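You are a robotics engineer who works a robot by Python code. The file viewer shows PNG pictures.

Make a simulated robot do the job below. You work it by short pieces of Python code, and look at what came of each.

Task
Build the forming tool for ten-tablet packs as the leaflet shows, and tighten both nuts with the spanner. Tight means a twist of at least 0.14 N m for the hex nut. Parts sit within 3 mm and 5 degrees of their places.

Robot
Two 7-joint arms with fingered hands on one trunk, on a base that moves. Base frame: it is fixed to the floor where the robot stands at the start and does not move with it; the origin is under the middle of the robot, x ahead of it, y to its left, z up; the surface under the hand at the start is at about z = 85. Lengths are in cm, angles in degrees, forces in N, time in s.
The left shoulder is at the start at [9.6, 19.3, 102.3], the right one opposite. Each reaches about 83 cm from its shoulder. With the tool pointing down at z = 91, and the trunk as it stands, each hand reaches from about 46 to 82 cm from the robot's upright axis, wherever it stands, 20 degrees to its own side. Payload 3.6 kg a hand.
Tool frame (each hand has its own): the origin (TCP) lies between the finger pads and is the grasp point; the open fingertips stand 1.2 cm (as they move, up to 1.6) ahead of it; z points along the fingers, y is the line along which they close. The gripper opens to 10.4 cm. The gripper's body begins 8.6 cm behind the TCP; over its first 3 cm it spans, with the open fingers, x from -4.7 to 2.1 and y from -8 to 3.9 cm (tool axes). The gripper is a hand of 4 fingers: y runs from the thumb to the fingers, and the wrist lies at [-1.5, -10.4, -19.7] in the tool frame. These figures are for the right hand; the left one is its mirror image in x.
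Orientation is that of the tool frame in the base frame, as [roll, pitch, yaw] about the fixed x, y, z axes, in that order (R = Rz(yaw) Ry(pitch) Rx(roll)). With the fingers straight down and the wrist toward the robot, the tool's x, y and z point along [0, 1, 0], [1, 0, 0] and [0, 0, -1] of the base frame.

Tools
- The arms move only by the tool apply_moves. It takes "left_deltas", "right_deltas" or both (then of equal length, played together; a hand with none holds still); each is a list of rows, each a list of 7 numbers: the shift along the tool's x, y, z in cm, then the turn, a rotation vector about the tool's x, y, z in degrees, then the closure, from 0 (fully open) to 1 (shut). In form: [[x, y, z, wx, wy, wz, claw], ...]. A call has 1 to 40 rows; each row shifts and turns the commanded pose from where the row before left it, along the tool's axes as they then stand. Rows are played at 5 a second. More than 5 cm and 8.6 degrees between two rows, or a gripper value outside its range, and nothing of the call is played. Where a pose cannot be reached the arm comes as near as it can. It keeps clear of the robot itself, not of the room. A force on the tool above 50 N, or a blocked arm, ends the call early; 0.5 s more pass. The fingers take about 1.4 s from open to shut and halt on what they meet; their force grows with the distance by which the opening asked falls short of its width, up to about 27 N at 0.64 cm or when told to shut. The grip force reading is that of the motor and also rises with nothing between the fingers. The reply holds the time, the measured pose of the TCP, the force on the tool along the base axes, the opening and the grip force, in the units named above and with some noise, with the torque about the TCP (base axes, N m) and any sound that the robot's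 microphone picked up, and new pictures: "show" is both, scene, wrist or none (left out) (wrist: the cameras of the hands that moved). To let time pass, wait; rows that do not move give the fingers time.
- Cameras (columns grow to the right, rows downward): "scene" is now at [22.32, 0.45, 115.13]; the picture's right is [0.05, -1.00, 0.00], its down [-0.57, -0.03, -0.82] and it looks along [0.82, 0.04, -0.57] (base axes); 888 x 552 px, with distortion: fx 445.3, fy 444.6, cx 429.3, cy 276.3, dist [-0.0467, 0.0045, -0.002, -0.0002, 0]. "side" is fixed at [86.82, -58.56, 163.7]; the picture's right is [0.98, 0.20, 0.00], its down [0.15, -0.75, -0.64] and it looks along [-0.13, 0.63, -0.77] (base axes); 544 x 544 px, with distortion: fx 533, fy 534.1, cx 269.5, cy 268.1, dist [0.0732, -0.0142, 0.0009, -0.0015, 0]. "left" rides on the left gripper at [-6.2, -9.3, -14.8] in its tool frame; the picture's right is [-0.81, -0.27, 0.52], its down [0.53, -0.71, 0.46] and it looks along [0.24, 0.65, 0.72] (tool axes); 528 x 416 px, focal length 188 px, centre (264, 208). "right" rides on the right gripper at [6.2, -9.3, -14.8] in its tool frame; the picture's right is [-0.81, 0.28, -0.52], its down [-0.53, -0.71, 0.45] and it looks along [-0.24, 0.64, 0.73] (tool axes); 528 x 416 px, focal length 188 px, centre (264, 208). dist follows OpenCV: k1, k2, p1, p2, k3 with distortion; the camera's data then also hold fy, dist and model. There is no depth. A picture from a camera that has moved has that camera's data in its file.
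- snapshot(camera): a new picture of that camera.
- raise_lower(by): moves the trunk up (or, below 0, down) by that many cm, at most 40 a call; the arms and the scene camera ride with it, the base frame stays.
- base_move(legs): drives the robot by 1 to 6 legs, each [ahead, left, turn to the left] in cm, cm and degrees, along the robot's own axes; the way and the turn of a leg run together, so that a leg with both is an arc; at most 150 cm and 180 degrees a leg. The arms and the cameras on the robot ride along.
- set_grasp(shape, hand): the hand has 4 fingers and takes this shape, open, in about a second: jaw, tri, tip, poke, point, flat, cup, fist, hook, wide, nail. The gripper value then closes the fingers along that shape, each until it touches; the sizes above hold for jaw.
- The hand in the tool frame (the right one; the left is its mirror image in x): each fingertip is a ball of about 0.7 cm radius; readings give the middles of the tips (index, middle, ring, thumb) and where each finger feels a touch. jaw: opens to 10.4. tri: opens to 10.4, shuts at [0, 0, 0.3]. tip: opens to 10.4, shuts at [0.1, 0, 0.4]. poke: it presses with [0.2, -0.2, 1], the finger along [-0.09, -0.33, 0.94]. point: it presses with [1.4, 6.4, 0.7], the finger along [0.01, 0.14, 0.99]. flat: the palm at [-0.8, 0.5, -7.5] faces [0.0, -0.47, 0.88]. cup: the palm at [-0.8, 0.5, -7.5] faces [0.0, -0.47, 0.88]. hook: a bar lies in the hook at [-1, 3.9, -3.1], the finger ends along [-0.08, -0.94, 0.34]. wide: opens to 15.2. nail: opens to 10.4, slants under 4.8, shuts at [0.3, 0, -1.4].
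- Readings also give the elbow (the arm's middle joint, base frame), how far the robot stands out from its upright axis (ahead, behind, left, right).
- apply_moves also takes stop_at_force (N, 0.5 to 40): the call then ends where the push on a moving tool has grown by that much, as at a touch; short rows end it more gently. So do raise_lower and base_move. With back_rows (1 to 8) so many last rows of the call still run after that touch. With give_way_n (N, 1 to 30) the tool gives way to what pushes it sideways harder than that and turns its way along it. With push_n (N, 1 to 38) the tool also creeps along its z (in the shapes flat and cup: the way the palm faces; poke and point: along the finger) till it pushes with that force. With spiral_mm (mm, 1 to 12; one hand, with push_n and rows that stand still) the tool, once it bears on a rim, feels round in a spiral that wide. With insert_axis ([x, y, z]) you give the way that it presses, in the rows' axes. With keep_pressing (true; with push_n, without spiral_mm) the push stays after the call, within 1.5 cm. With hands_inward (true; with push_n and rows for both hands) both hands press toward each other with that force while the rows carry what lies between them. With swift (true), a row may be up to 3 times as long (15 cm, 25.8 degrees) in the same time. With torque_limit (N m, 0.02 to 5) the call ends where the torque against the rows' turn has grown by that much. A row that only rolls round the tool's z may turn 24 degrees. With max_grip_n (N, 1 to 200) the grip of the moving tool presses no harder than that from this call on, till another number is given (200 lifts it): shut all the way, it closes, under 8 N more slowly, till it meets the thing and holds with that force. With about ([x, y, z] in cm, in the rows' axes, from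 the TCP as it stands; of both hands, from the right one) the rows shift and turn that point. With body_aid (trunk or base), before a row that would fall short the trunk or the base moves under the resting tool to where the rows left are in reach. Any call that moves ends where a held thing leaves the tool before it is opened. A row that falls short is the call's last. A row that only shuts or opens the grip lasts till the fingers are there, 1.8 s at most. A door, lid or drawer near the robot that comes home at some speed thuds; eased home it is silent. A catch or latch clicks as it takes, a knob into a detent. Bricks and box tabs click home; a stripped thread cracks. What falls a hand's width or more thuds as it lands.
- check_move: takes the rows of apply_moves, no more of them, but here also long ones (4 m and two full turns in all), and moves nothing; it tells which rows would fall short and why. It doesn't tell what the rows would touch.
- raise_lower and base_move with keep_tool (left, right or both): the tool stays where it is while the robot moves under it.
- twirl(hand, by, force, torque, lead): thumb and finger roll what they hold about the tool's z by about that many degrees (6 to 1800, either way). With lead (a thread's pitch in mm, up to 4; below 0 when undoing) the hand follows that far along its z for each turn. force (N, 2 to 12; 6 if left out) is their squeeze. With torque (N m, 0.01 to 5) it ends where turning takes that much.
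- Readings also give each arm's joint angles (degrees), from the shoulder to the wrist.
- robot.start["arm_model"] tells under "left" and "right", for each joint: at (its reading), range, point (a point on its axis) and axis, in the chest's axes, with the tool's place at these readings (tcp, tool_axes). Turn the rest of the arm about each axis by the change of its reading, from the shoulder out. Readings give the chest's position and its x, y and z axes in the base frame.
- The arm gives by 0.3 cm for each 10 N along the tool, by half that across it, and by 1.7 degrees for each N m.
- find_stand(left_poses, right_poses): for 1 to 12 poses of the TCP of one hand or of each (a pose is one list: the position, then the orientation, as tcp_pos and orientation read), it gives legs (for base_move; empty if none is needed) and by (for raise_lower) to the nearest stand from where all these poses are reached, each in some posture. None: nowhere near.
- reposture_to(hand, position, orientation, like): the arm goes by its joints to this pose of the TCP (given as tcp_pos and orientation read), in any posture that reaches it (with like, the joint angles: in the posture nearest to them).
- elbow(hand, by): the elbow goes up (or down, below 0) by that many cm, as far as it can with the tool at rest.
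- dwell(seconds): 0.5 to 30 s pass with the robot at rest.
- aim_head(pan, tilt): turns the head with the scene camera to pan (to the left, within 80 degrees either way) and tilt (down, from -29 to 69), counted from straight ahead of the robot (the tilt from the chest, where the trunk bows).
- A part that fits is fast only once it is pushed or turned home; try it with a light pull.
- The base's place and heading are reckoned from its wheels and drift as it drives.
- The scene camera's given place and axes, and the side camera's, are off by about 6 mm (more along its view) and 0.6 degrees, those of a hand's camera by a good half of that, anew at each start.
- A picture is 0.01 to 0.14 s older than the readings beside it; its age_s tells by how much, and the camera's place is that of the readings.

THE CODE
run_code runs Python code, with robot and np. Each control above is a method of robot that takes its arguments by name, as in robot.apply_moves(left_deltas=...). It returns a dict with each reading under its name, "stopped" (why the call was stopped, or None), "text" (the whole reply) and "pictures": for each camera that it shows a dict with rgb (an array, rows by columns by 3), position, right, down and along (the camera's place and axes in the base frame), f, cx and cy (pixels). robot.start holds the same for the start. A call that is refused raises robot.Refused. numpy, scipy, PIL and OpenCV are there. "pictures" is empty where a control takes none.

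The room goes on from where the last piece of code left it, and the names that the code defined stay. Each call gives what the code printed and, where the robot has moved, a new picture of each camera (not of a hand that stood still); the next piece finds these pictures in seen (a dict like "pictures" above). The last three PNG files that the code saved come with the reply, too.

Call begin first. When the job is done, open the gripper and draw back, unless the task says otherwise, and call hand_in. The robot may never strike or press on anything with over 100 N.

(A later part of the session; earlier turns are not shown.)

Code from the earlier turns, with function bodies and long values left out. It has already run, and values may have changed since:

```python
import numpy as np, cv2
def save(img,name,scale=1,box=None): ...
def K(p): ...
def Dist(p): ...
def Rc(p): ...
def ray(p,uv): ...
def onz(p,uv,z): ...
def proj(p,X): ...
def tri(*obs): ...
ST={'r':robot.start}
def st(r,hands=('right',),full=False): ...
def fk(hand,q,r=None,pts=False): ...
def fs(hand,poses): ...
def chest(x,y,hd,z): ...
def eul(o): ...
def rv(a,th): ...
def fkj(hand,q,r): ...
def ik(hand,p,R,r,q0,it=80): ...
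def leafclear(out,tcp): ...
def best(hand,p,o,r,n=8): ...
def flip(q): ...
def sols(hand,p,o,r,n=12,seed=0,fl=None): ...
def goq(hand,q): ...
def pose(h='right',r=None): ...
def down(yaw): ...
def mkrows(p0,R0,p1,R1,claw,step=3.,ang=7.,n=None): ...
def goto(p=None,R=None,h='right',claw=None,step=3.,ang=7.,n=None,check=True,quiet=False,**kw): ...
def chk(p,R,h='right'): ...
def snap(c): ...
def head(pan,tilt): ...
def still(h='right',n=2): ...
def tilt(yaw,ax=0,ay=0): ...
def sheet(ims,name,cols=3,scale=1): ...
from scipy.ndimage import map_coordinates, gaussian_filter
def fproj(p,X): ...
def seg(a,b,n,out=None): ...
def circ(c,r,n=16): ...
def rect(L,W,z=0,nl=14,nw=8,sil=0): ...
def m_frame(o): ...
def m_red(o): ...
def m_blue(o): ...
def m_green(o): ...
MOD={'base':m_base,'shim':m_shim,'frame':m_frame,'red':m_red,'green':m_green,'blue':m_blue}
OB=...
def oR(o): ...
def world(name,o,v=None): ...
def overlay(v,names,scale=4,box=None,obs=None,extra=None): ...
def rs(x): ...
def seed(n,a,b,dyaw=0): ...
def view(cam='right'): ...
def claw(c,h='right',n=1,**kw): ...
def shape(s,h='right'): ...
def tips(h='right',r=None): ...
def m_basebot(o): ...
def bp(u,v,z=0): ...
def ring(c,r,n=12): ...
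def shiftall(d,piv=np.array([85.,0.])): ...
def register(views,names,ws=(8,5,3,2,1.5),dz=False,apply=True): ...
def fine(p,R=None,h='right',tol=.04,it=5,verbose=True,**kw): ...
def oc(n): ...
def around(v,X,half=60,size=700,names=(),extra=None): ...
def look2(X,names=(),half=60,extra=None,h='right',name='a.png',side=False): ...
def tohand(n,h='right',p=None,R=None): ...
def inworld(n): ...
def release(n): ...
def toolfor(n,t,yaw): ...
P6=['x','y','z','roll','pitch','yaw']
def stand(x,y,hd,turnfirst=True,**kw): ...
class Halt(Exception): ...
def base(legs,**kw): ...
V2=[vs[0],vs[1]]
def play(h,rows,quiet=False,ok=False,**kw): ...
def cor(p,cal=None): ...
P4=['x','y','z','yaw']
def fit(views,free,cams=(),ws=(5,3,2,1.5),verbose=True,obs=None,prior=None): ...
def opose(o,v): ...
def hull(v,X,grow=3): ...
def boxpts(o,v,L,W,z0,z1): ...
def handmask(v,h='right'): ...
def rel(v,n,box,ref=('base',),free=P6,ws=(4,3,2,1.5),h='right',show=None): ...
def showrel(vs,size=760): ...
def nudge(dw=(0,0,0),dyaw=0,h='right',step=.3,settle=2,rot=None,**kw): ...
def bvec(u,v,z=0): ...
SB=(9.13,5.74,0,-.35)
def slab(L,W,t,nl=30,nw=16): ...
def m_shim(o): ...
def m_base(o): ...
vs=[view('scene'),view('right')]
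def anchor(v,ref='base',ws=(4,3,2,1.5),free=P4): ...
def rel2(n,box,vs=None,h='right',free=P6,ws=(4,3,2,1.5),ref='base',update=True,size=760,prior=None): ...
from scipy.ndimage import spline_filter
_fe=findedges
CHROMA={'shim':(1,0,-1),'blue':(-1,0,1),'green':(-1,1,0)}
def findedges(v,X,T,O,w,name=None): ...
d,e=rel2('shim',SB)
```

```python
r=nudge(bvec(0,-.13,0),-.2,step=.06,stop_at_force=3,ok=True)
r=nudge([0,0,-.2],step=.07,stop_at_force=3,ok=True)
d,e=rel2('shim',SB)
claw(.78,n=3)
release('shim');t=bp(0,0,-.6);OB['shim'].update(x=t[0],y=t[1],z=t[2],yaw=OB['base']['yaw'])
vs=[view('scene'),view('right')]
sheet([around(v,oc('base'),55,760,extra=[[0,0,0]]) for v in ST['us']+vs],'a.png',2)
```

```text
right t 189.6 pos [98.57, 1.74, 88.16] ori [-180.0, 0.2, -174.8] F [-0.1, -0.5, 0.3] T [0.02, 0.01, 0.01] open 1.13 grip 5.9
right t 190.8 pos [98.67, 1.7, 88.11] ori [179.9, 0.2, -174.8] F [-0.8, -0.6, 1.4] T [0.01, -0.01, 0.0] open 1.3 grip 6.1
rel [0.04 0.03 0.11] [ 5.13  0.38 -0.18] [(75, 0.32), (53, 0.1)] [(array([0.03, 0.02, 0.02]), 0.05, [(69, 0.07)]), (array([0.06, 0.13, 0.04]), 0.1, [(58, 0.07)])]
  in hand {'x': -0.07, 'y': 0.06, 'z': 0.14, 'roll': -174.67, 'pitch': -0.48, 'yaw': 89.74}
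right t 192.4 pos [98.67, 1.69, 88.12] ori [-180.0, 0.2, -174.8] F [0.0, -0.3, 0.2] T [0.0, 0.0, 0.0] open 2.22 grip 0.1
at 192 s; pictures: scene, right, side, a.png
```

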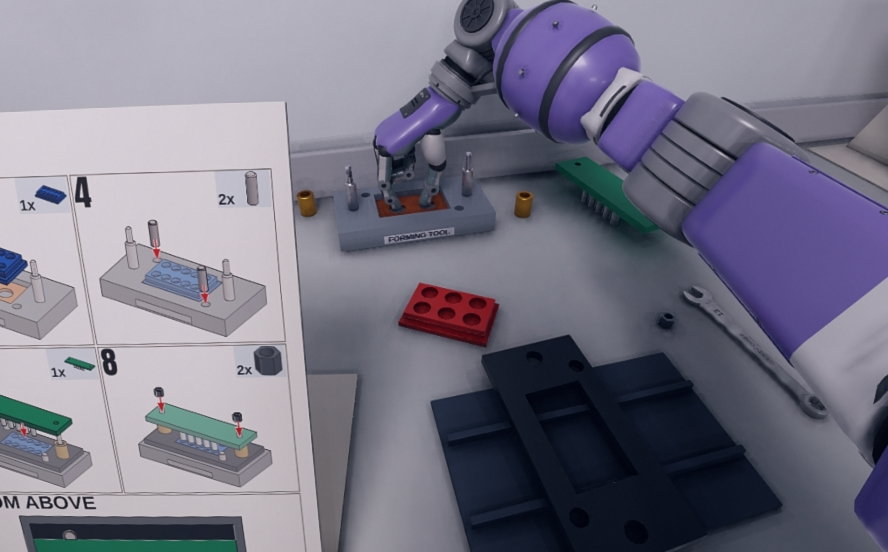

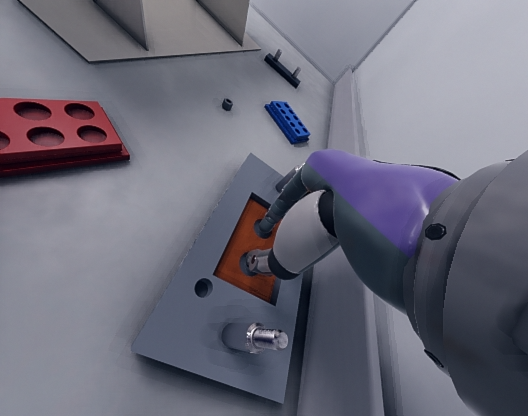

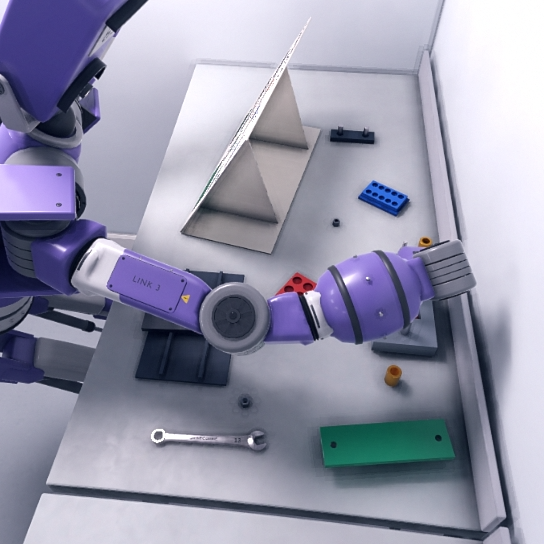

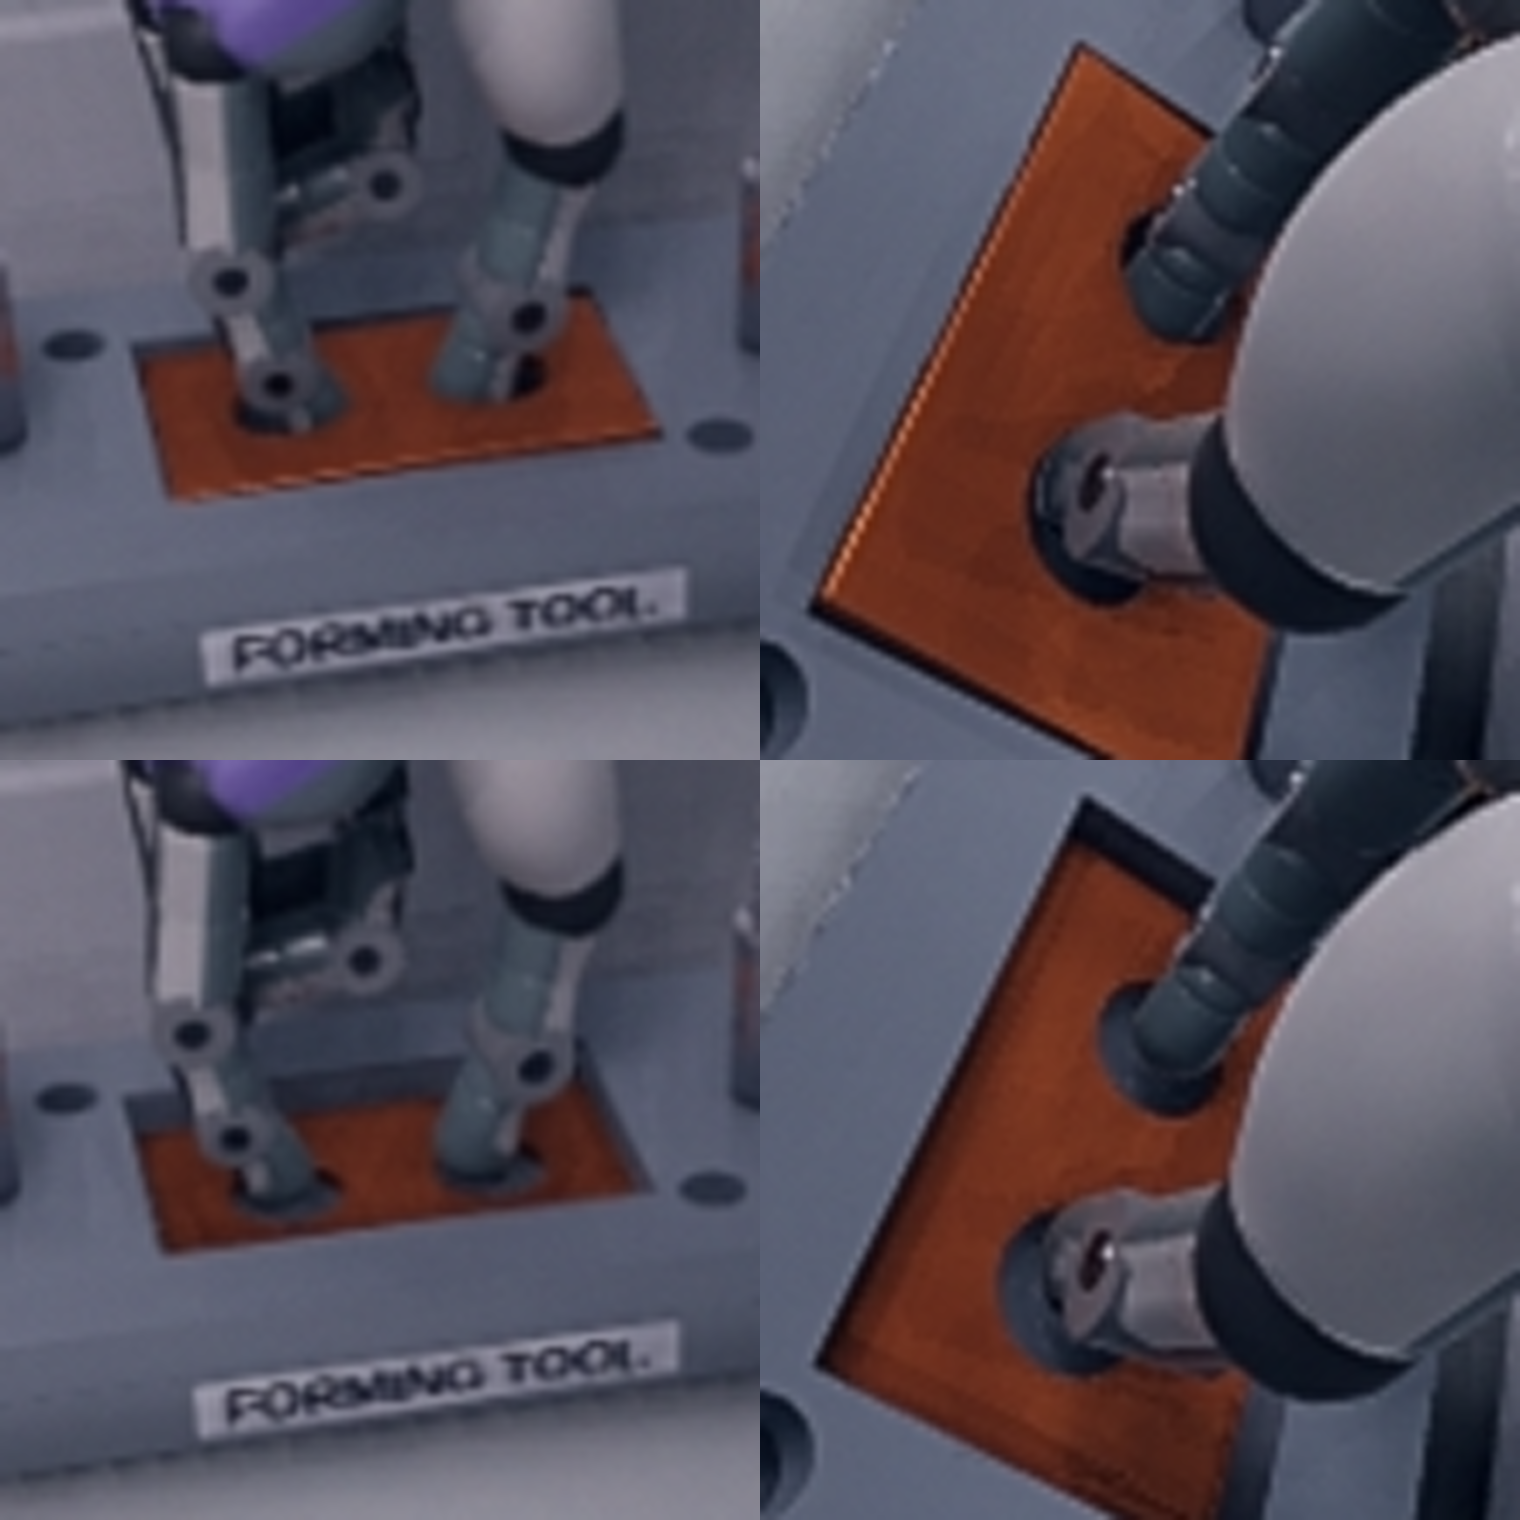

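```python
p,R=pose();goto([p[0]-.1,p[1],91],step=.5,stop_at_force=4);goto([98.3,1.7,98],185)
V3=[]
for P,R in [([97,2,99],tilt(130)),([97,8,99],tilt(130)),([96,14,98],tilt(140))]:
    b=best('right',P,R,ST['r'],6);print(P,None if b is None else (b[0],b[2][3].round()))
    c=chk(P,R)
    if 'every row' not in c['text']: break
    goto(P,R);still(n=4);V3.append(view());r=ST['r'];print(r['right_elbow'],leafclear(fkj('right',r['right_joint angles'],r)[2],pose()[0]))
sheet([v['rgb'] for v in V3],'a.png')
```

```text
right t 194.0 pos [98.57, 1.55, 91.07] ori [-180.0, 0.2, -174.8] F [0.7, -0.1, 0.1] T [-0.02, 0.01, 0.01] open 2.22 grip 0.0
right t 195.0 pos [98.39, 1.87, 97.83] ori [179.9, 0.2, -174.8] F [-0.7, 0.2, 0.5] T [0.0, 0.02, -0.04] open 2.22 grip 0.1
[97, 2, 99] (array([30. , 25.9, 26. , 26.3]), array([ 71., -27., 114.]))
every row is in reach
right fingertips at the last pose, as now bent (base frame): [[98.3, 3.3, 98.7], [97.2, 1.1, 103.9], [98.0, -0.4, 104.6], [95.5, 0.8, 98.8]]
right t 197.0 pos [96.95, 1.97, 99.22] ori [180.0, -0.1, 129.6] F [0.3, 0.1, -0.2] T [0.0, 0.0, -0.01] open 2.22 grip 0.0
[72.6, -25.87, 106.79] [28.8 25.5 25.8 26.1]
[97, 8, 99] (array([28.4, 22.3, 23.1, 23.9]), array([ 73., -23., 114.]))
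every row is in reach
right fingertips at the last pose, as now bent (base frame): [[98.4, 9.3, 98.4], [97.3, 7.1, 103.6], [98.1, 5.7, 104.3], [95.5, 6.8, 98.6]]
right t 199.0 pos [97.04, 8.11, 98.84] ori [-179.7, -0.1, 129.7] F [0.4, -0.9, -0.2] T [0.04, -0.04, 0.01] open 2.22 grip 0.0
[74.16, -21.06, 107.07] [27.1 22.  23.1 24. ]
[96, 14, 98] (array([26.2, 19.9, 21.8, 22.9]), array([ 74., -18., 114.]))
every row is in reach
right fingertips at the last pose, as now bent (base frame): [[97.1, 15.5, 97.6], [96.4, 13.1, 102.8], [97.5, 11.8, 103.5], [94.8, 12.5, 97.7]]
right t 200.9 pos [96.01, 13.84, 97.89] ori [-179.6, -0.1, 140.0] F [-0.1, -0.2, -0.5] T [-0.02, 0.01, 0.01] open 2.22 grip 0.1
[75.06, -17.01, 107.0] [24.8 19.4 21.8 22.9]
at 202 s; pictures: scene, right, side, a.png
```

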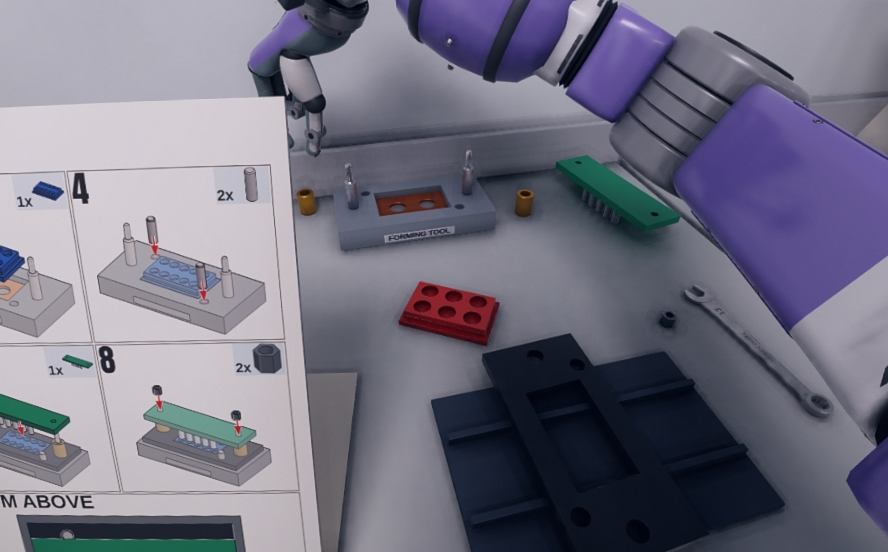

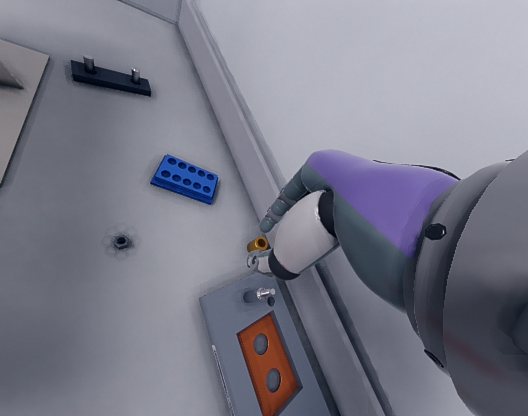

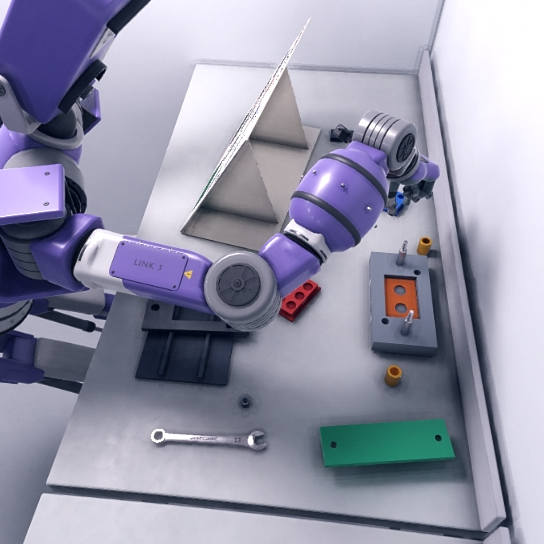

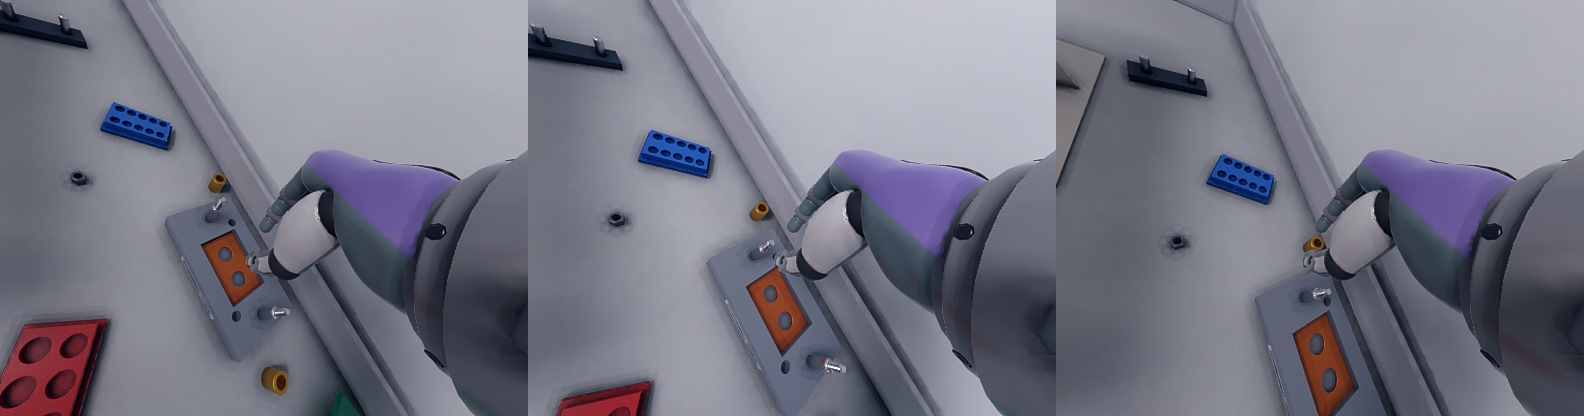

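```python
for v in V3: v['mask']=handmask(v)
def m_holes(o): return [circ((s*o['a'],0,0),o['r'],20) for s in (1,-1)]
MOD['sh']=m_holes
ob={'sh':dict(OB['shim'])};us=[anchor(v) for v in V3+[view('scene')]];fit(us,{'sh':P6},obs=ob,ws=(3,2,1.5));print(oR(OB['base']).T@(opose(ob['sh'],None)[0]-oc('base')))
w=cor(V3[2]);c4=np.array([onz(w,u,86.6) for u in [(172,161),(211,177),(206,189),(167,174)]]);print(c4)
a=(c4[1]+c4[2])/2;b=(c4[0]+c4[3])/2
def m_blue(o): return [circ((i*o['a'],s*o['b'],0),o['r'],10) for i in (-2,-1,0,1,2) for s in (1,-1)]+rect(o['L'],o['W'],0,20,12)
def m_bfl(o): return slab(o['L'],o['W'],o['t'])
MOD['die']=m_blue;MOD['blue']=m_bfl
OB['die']=dict(x=0,y=0,z=86.6,yaw=0,a=1.6,b=1.2,r=.6,L=8.4,W=4.8);seed('die',a,b)
VB=V3+[V2[7]]
for v in VB: v['skip']=()
fit(VB,{'die':P4},ws=(4,3));fit(VB,{'die':P4+['a','b','r','L','W']},ws=(2,1.5))
OB['blue']=dict(OB['die'],z=85.7,L=9.1,W=5.7,t=.6)
sheet([overlay(v,['die','blue'],750) for v in VB],'a.png',2)
sheet([around(v,oc('die'),50,750) for v in VB[2:]],'b.png',2)
```

```text
views n/mad [(40, 0.09), (40, 0.1), (40, 0.12), (21, 0.18)]
sh {'x': 98.69, 'y': 1.49, 'z': 86.97, 'roll': -0.82, 'pitch': 0.09, 'yaw': 95.51}
[-0.1   0.03 -0.85]
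[[92.07 31.47 86.6 ]
 [97.8  28.78 86.6 ]
 [96.45 26.39 86.6 ]
 [91.07 28.95 86.6 ]]
views n/mad [(164, 0.45), (164, 0.61), (164, 0.61), (163, 0.47)]
die {'x': 94.16, 'y': 28.84, 'z': 86.72, 'yaw': -25.36}
views n/mad [(155, 0.16), (156, 0.26), (153, 0.15), (160, 0.09)]
die {'x': 94.16, 'y': 28.81, 'z': 86.78, 'yaw': -25.34, 'a': 1.54, 'b': 1.35, 'r': 0.61, 'L': 8.43, 'W': 4.77}
at 202 s; pictures: a.png, b.png
```

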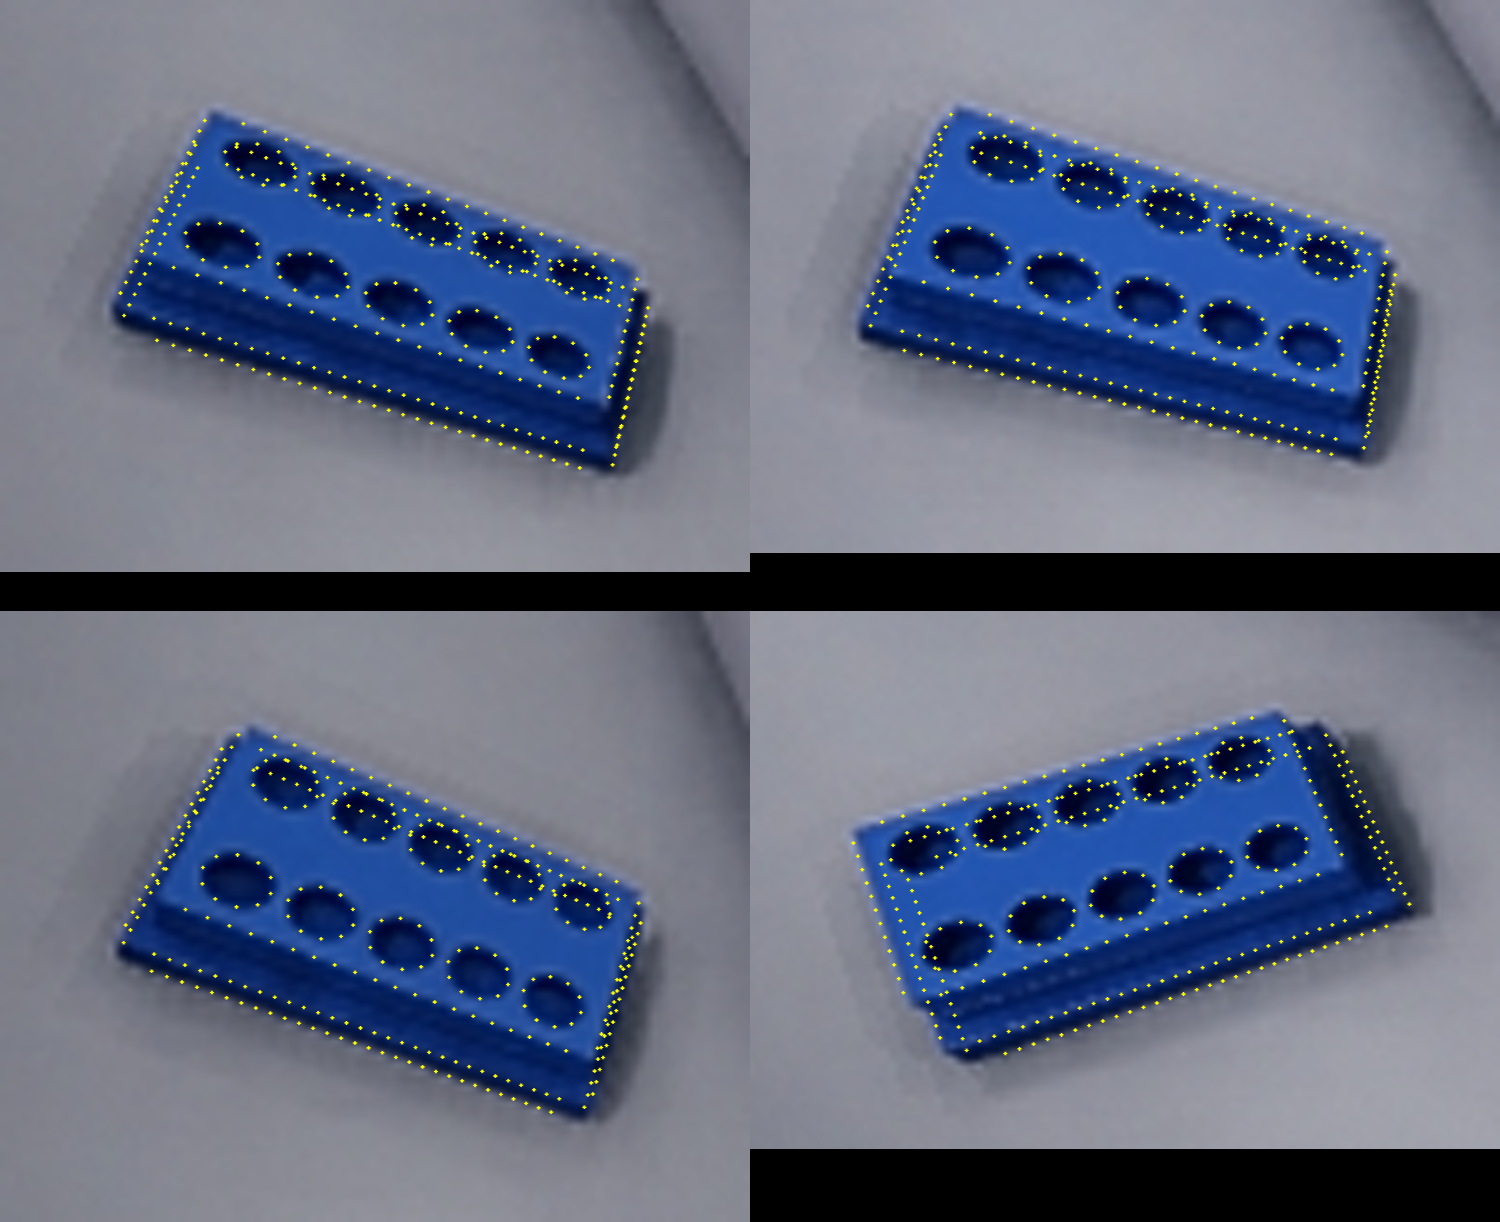

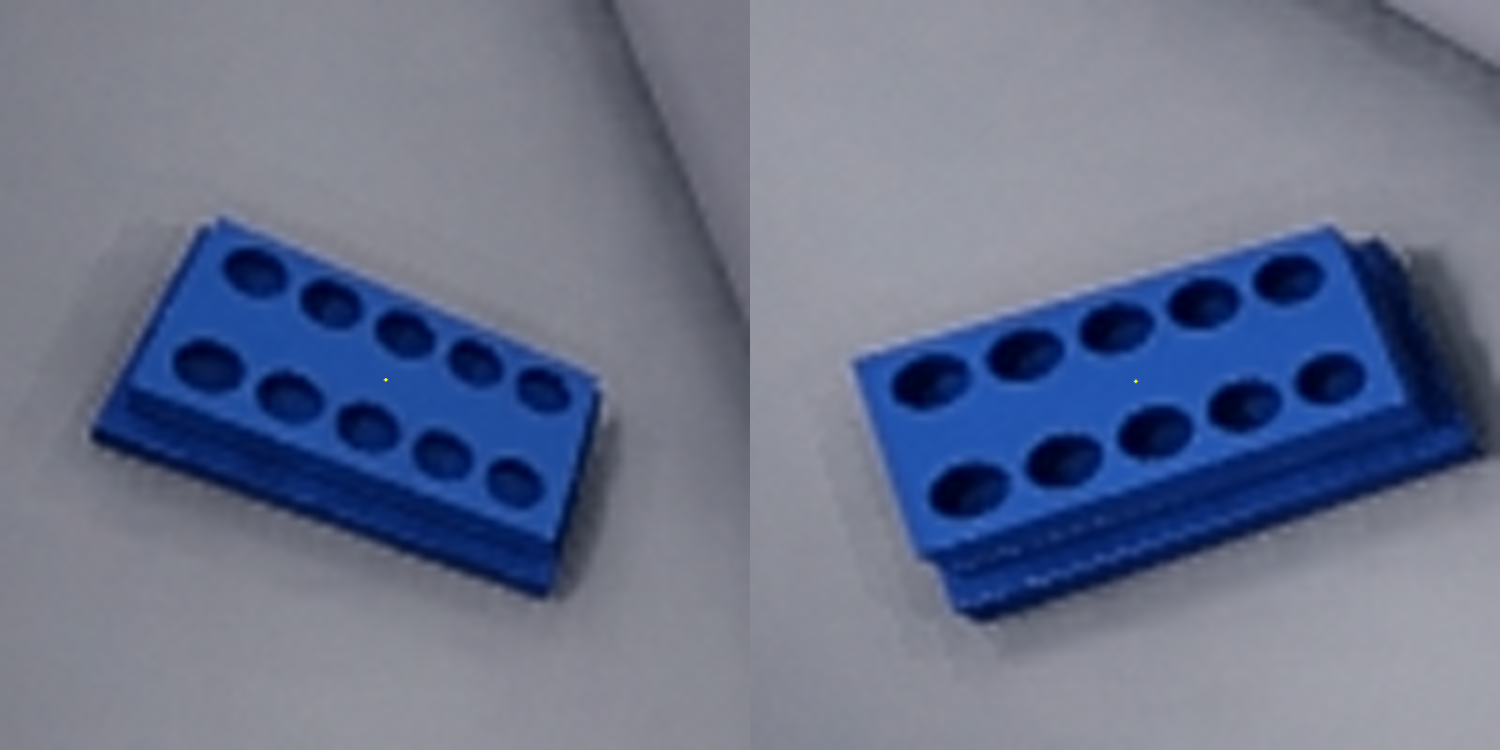

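```python
OB.pop('blue')
def pred(P,R,h='right'):
    r=ST['r'];R=down(R) if np.ndim(R)==0 else R
    q,e,out=ik(h,np.array(P,float),R,r,r[h+'_joint angles']);print('pred',np.round(P,1),round(e,2),q.round(),'elbow',out[3].round(),leafclear(out,np.array(P,float)))
def clr(h='right'):
    r=ST['r'];print('elbow',r[h+'_elbow'],r[h+'_joint angles'],leafclear(fkj(h,r[h+'_joint angles'],r)[2],pose(h)[0]))
c=oc('die');yaw=OB['die']['yaw']+180
for z in (96,86.7): pred([c[0],c[1],z],yaw)
chk([c[0],c[1],95],yaw)
shape('tri')
for cc in (.3,.55,.3): r=claw(cc,n=2);print(r['right_fingertips'])
```

```text
pred [94.2 28.8 96. ] 0 [124.  13. -66.  48.  78. -71.  -7.] elbow [ 74.  -3. 108.] [13.9 11.3 20.8 21.7]
pred [94.2 28.8 86.7] 0 [115.  15. -68.  52.  75. -63.  -6.] elbow [ 74.  -4. 103.] [15.8 14.2 21.3 24. ]
every row is in reach
right fingertips at the last pose, as now bent (base frame): [[95.0, 30.5, 94.5], [94.9, 28.0, 99.6], [96.2, 27.0, 100.4], [93.5, 27.0, 94.6]]
right t 204.0 pos [95.88, 14.01, 98.14] ori [-179.7, -0.1, 139.9] F [0.1, -0.3, -0.3] T [0.0, 0.02, 0.01] open 7.22 grip 0.1
[[0.84, 4.26, 0.42], [-0.92, 4.2, 0.37], [-2.52, -0.65, -5.48], [-0.07, -4.43, 0.24]]
right t 205.3 pos [95.88, 14.01, 98.14] ori [-179.7, -0.1, 139.9] F [-0.9, -0.2, -0.8] T [-0.01, -0.01, -0.01] open 4.69 grip 0.2
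[[0.89, 3.04, 0.44], [-0.92, 3.03, 0.36], [-2.52, -0.65, -5.48], [0.02, -3.08, 0.28]]
right t 206.5 pos [95.88, 14.01, 98.14] ori [-179.7, -0.1, 139.9] F [0.1, 0.0, -0.5] T [0.0, -0.01, 0.03] open 7.02 grip 0.1
[[0.91, 4.35, 0.4], [-0.89, 4.36, 0.39], [-2.52, -0.65, -5.48], [-0.05, -4.37, 0.34]]
at 207 s; pictures: scene, right, side
```

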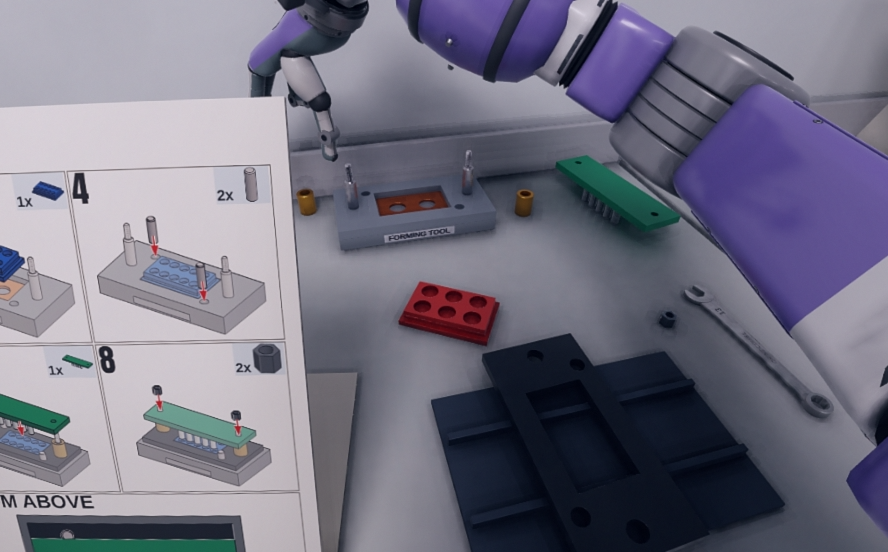

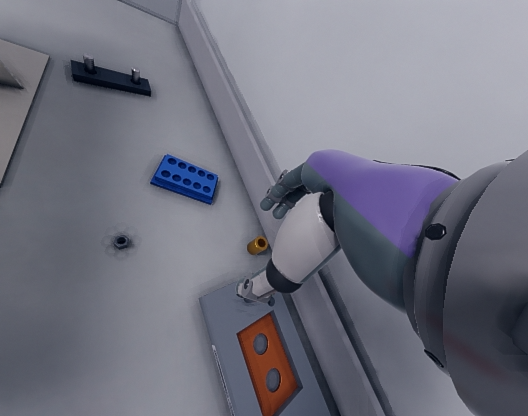

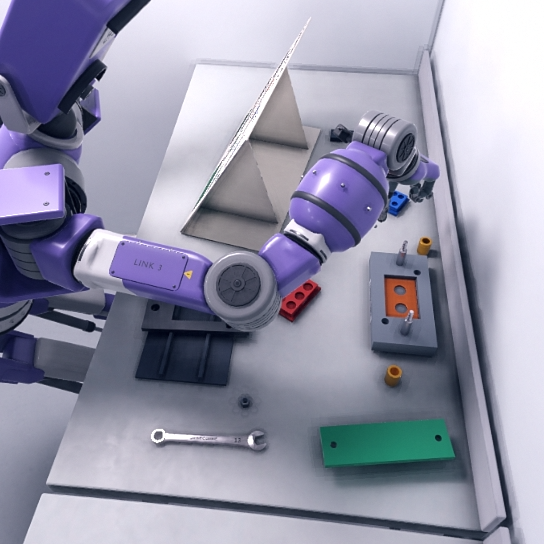

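```python
goto([95,23,94],150,step=2);clr()
goto([c[0],c[1],90],yaw,step=1.5);fine([c[0],c[1],90],yaw);clr()
w=view();w['mask']=handmask(w);fit([w],{'die':['x','y','yaw']},ws=(3,2,1.5))
V3.append(w)
sheet([around(w,oc('die'),70,750,['die']),w['rgb']],'a.png',2)
```

```text
right t 208.0 pos [95.09, 22.97, 93.75] ori [-180.0, 0.4, 149.8] F [0.1, 0.4, -0.3] T [-0.02, -0.01, 0.01] open 7.01 grip 0.0
elbow [75.26, -9.27, 105.47] [119.5, 24.0, -65.1, 63.4, 74.1, -71.1, 1.1] [19.6 15.5 20.9 22.6]
right t 209.4 pos [94.0, 28.84, 90.16] ori [179.7, -0.2, 154.7] F [0.5, 0.2, 0.0] T [0.02, -0.01, 0.02] open 7.01 grip 0.0
right t 213.1 pos [94.21, 28.87, 90.12] ori [179.8, -0.1, 154.7] F [-0.6, -0.5, -0.7] T [-0.04, 0.03, -0.02] open 7.01 grip 0.0
elbow [73.89, -4.12, 104.33] [118.6, 14.2, -67.4, 51.5, 75.8, -65.5, -5.9] [15.4 13.2 20.7 22.8]
views n/mad [(121, 0.2)]
die {'x': 94.17, 'y': 28.94, 'yaw': -25.35}
at 213 s; pictures: scene, right, side, a.png
```

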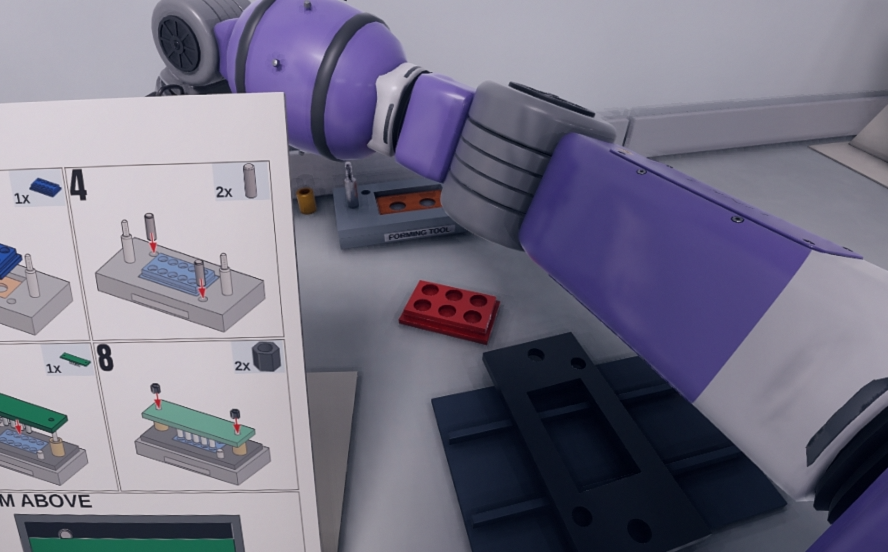

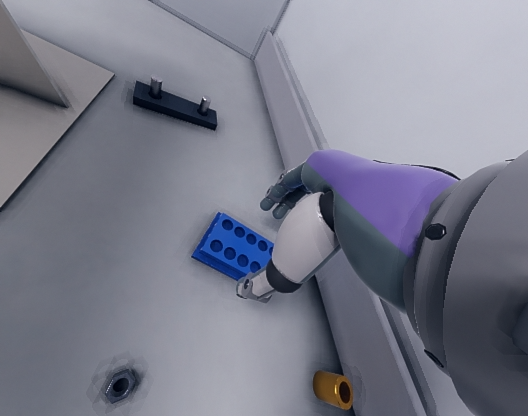

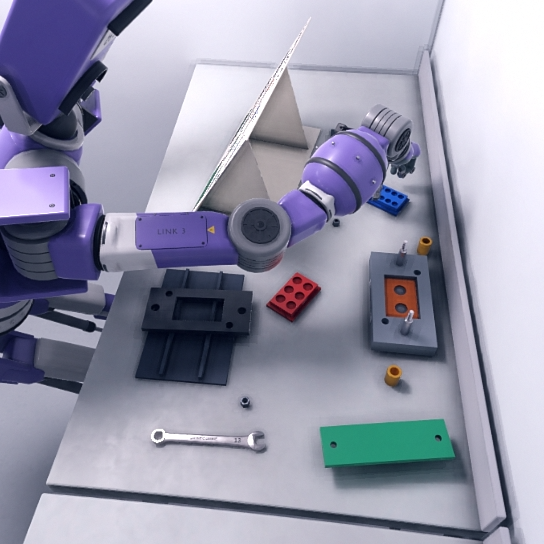

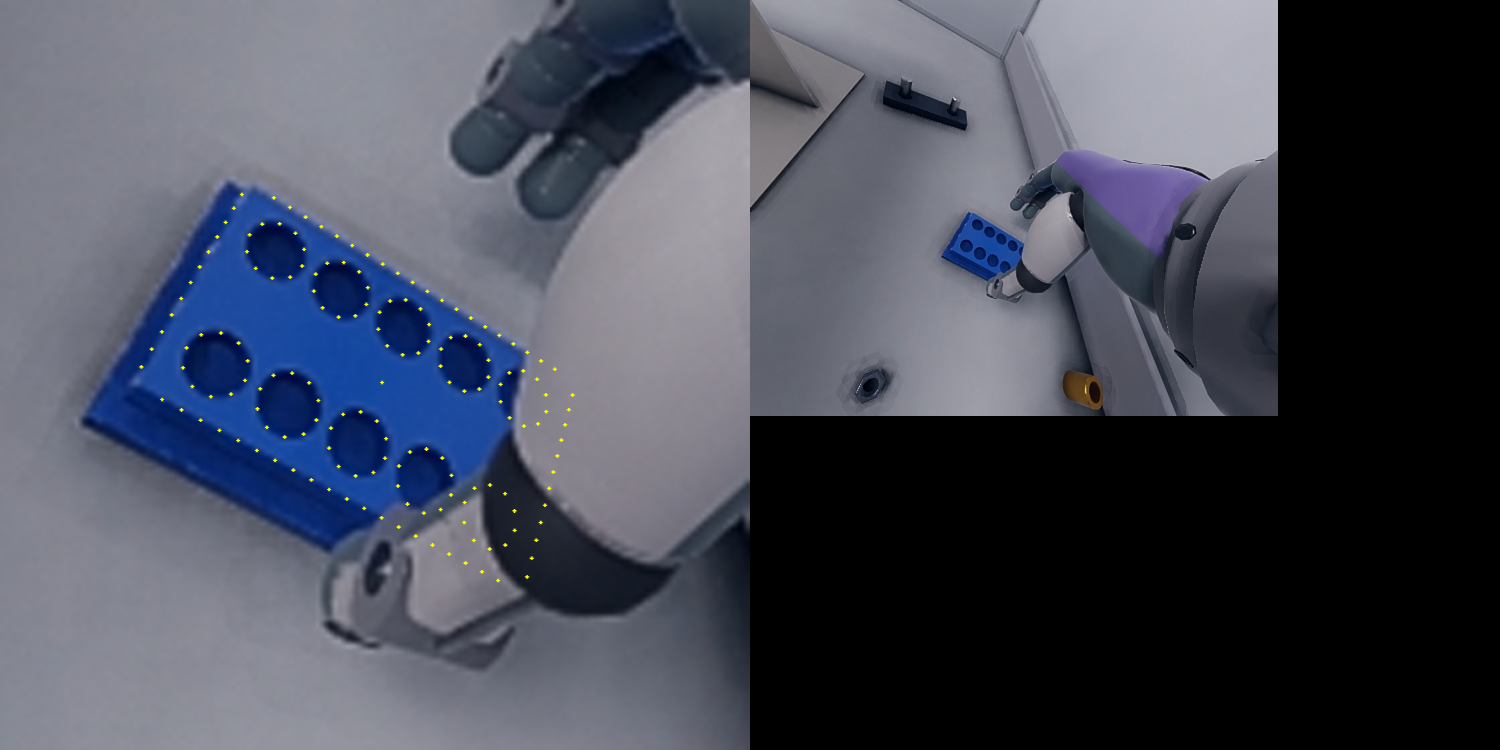

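```python
c=oc('die')
goto([c[0],c[1],87.2],yaw,step=.5,stop_at_force=3);fine([c[0],c[1],86.65],yaw,tol=.1,it=3,stop_at_force=4)
def touch(h='right'):
    r=ST['r'];print('tips',r[h+'_fingertips'],'touch',r.get(h+'_touch'),'F',r.get(h+'_mean force'),'T',r[h+'_ft_torque'],'grip',r[h+'_grip_force'],'open',r[h+'_opening'])
claw(1,max_grip_n=16);still(n=3);touch()
tohand('die')
w=view();w['mask']=handmask(w);fit([w],{'die':P6},ws=(3,2,1.5),prior=dict(roll=.2,pitch=.2))
sheet([around(w,pose()[0],70,750,['die'])],'a.png',1)
```

```text
right t 214.8 pos [94.02, 28.74, 87.06] ori [-179.7, -0.1, 154.7] F [-0.4, -0.3, -0.5] T [0.01, -0.01, 0.0] open 7.01 grip 0.1
right t 217.2 pos [94.13, 28.88, 86.71] ori [-179.7, -0.2, 155.1] F [0.3, 0.0, -1.0] T [-0.03, -0.04, -0.02] open 7.01 grip 0.1
right t 218.7 pos [94.32, 28.85, 86.78] ori [180.0, 0.0, 155.1] F [-0.1, -0.8, 1.9] T [0.07, -0.02, -0.02] open 4.58 grip 15.6
tips [[0.77, 2.82, 0.26], [-0.89, 2.98, 0.35], [-2.5, -0.55, -6.47], [0.03, -2.91, 0.38]] touch [[0.84, 2.4, 0.35], [-0.5, 2.79, 1.06], None, [0.0, -2.39, 0.32]] F [0.34, -0.47, 2.24] T [0.11, -0.08, -0.08] grip 16.5 open 4.44
views n/mad [(77, 0.21)]
die {'x': 0.24, 'y': -0.16, 'z': 0.02, 'roll': 178.82, 'pitch': -0.39, 'yaw': -179.59}
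at 220 s; pictures: scene, right, side, a.png
```

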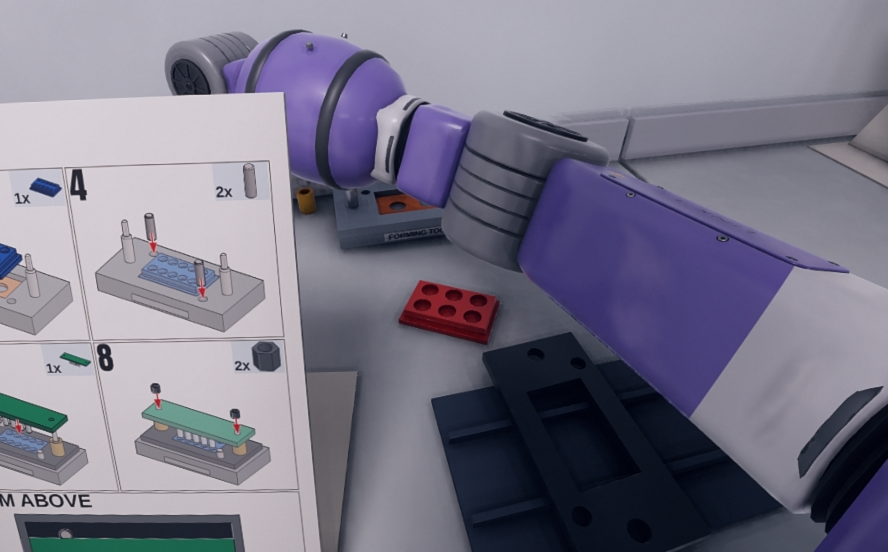

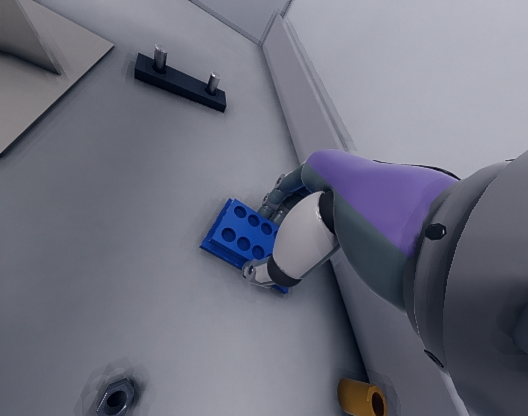

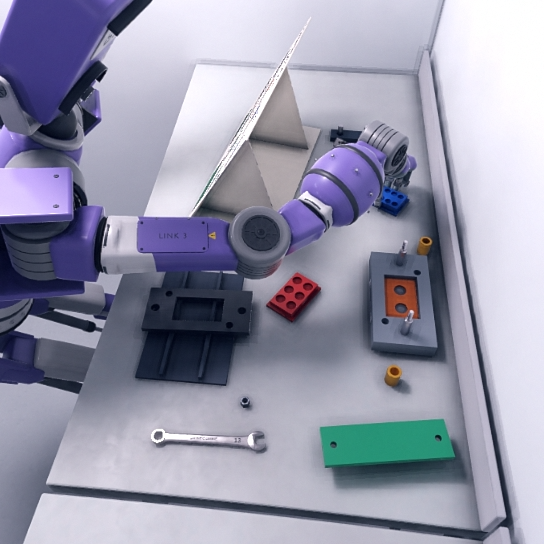

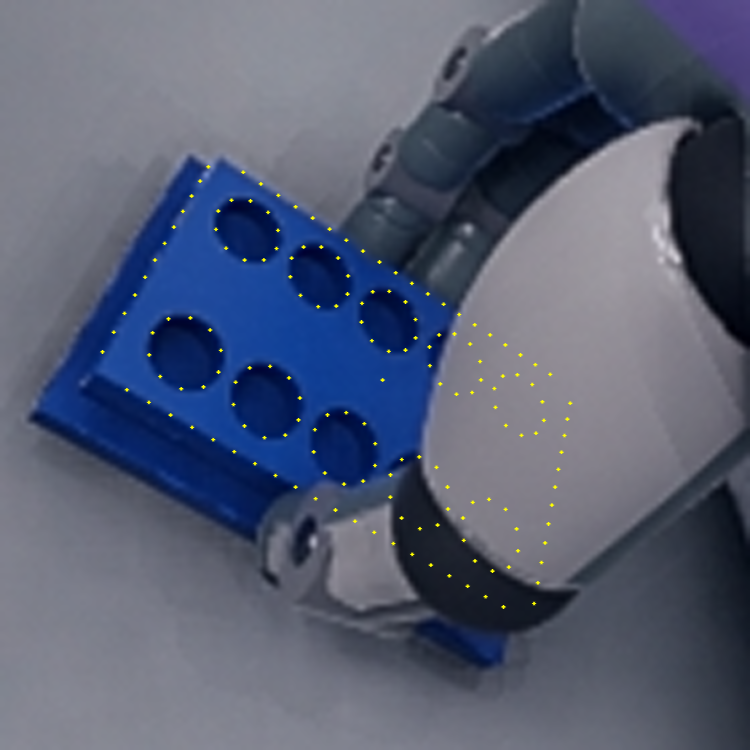

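```python
def inhand(n,h='right',free=P6,ws=(3,2,1.5)):
    w=view(h);w['mask']=handmask(w,h);fit([w],{n:free},ws=ws,prior=dict(roll=.1,pitch=.1));return w
nudge([0,0,1.5],step=.3);touch();w=inhand('die')
still(n=12);touch();w2=inhand('die')
sheet([around(w,pose()[0],70,750,['die']),around(w2,pose()[0],70,750,['die'])],'a.png',2)
```

```text
right t 221.3 pos [94.29, 28.86, 88.23] ori [-179.7, 0.0, 155.2] F [-0.9, -0.4, -2.2] T [0.0, -0.04, -0.03] open 4.32 grip 16.3
tips [[0.95, 2.81, 0.37], [-0.89, 2.98, 0.35], [-2.39, -0.39, -6.5], [0.03, -2.91, 0.38]] touch [[0.87, 2.43, 0.42], [-0.47, 2.89, 1.09], None, [-0.02, -2.36, 0.2]] F [-0.29, 0.38, -2.04] T [0.0, -0.04, -0.03] grip 16.3 open 4.32
views n/mad [(77, 0.17)]
die {'x': 0.2, 'y': -0.19, 'z': -0.04, 'roll': 177.71, 'pitch': 0.81, 'yaw': -180.2}
tips [[0.79, 2.86, 0.44], [-0.89, 2.98, 0.35], [-2.39, -0.39, -6.5], [0.05, -2.86, 0.26]] touch [[0.83, 2.41, 0.44], [-0.48, 2.89, 1.16], None, [0.15, -2.44, 0.23]] F [0.02, -0.02, -1.92] T [-0.05, 0.0, 0.0] grip 16.1 open 4.33
views n/mad [(75, 0.19)]
die {'x': 0.25, 'y': -0.18, 'z': 0.0, 'roll': 178.18, 'pitch': 0.73, 'yaw': -178.35}
at 224 s; pictures: scene, right, side, a.png
```

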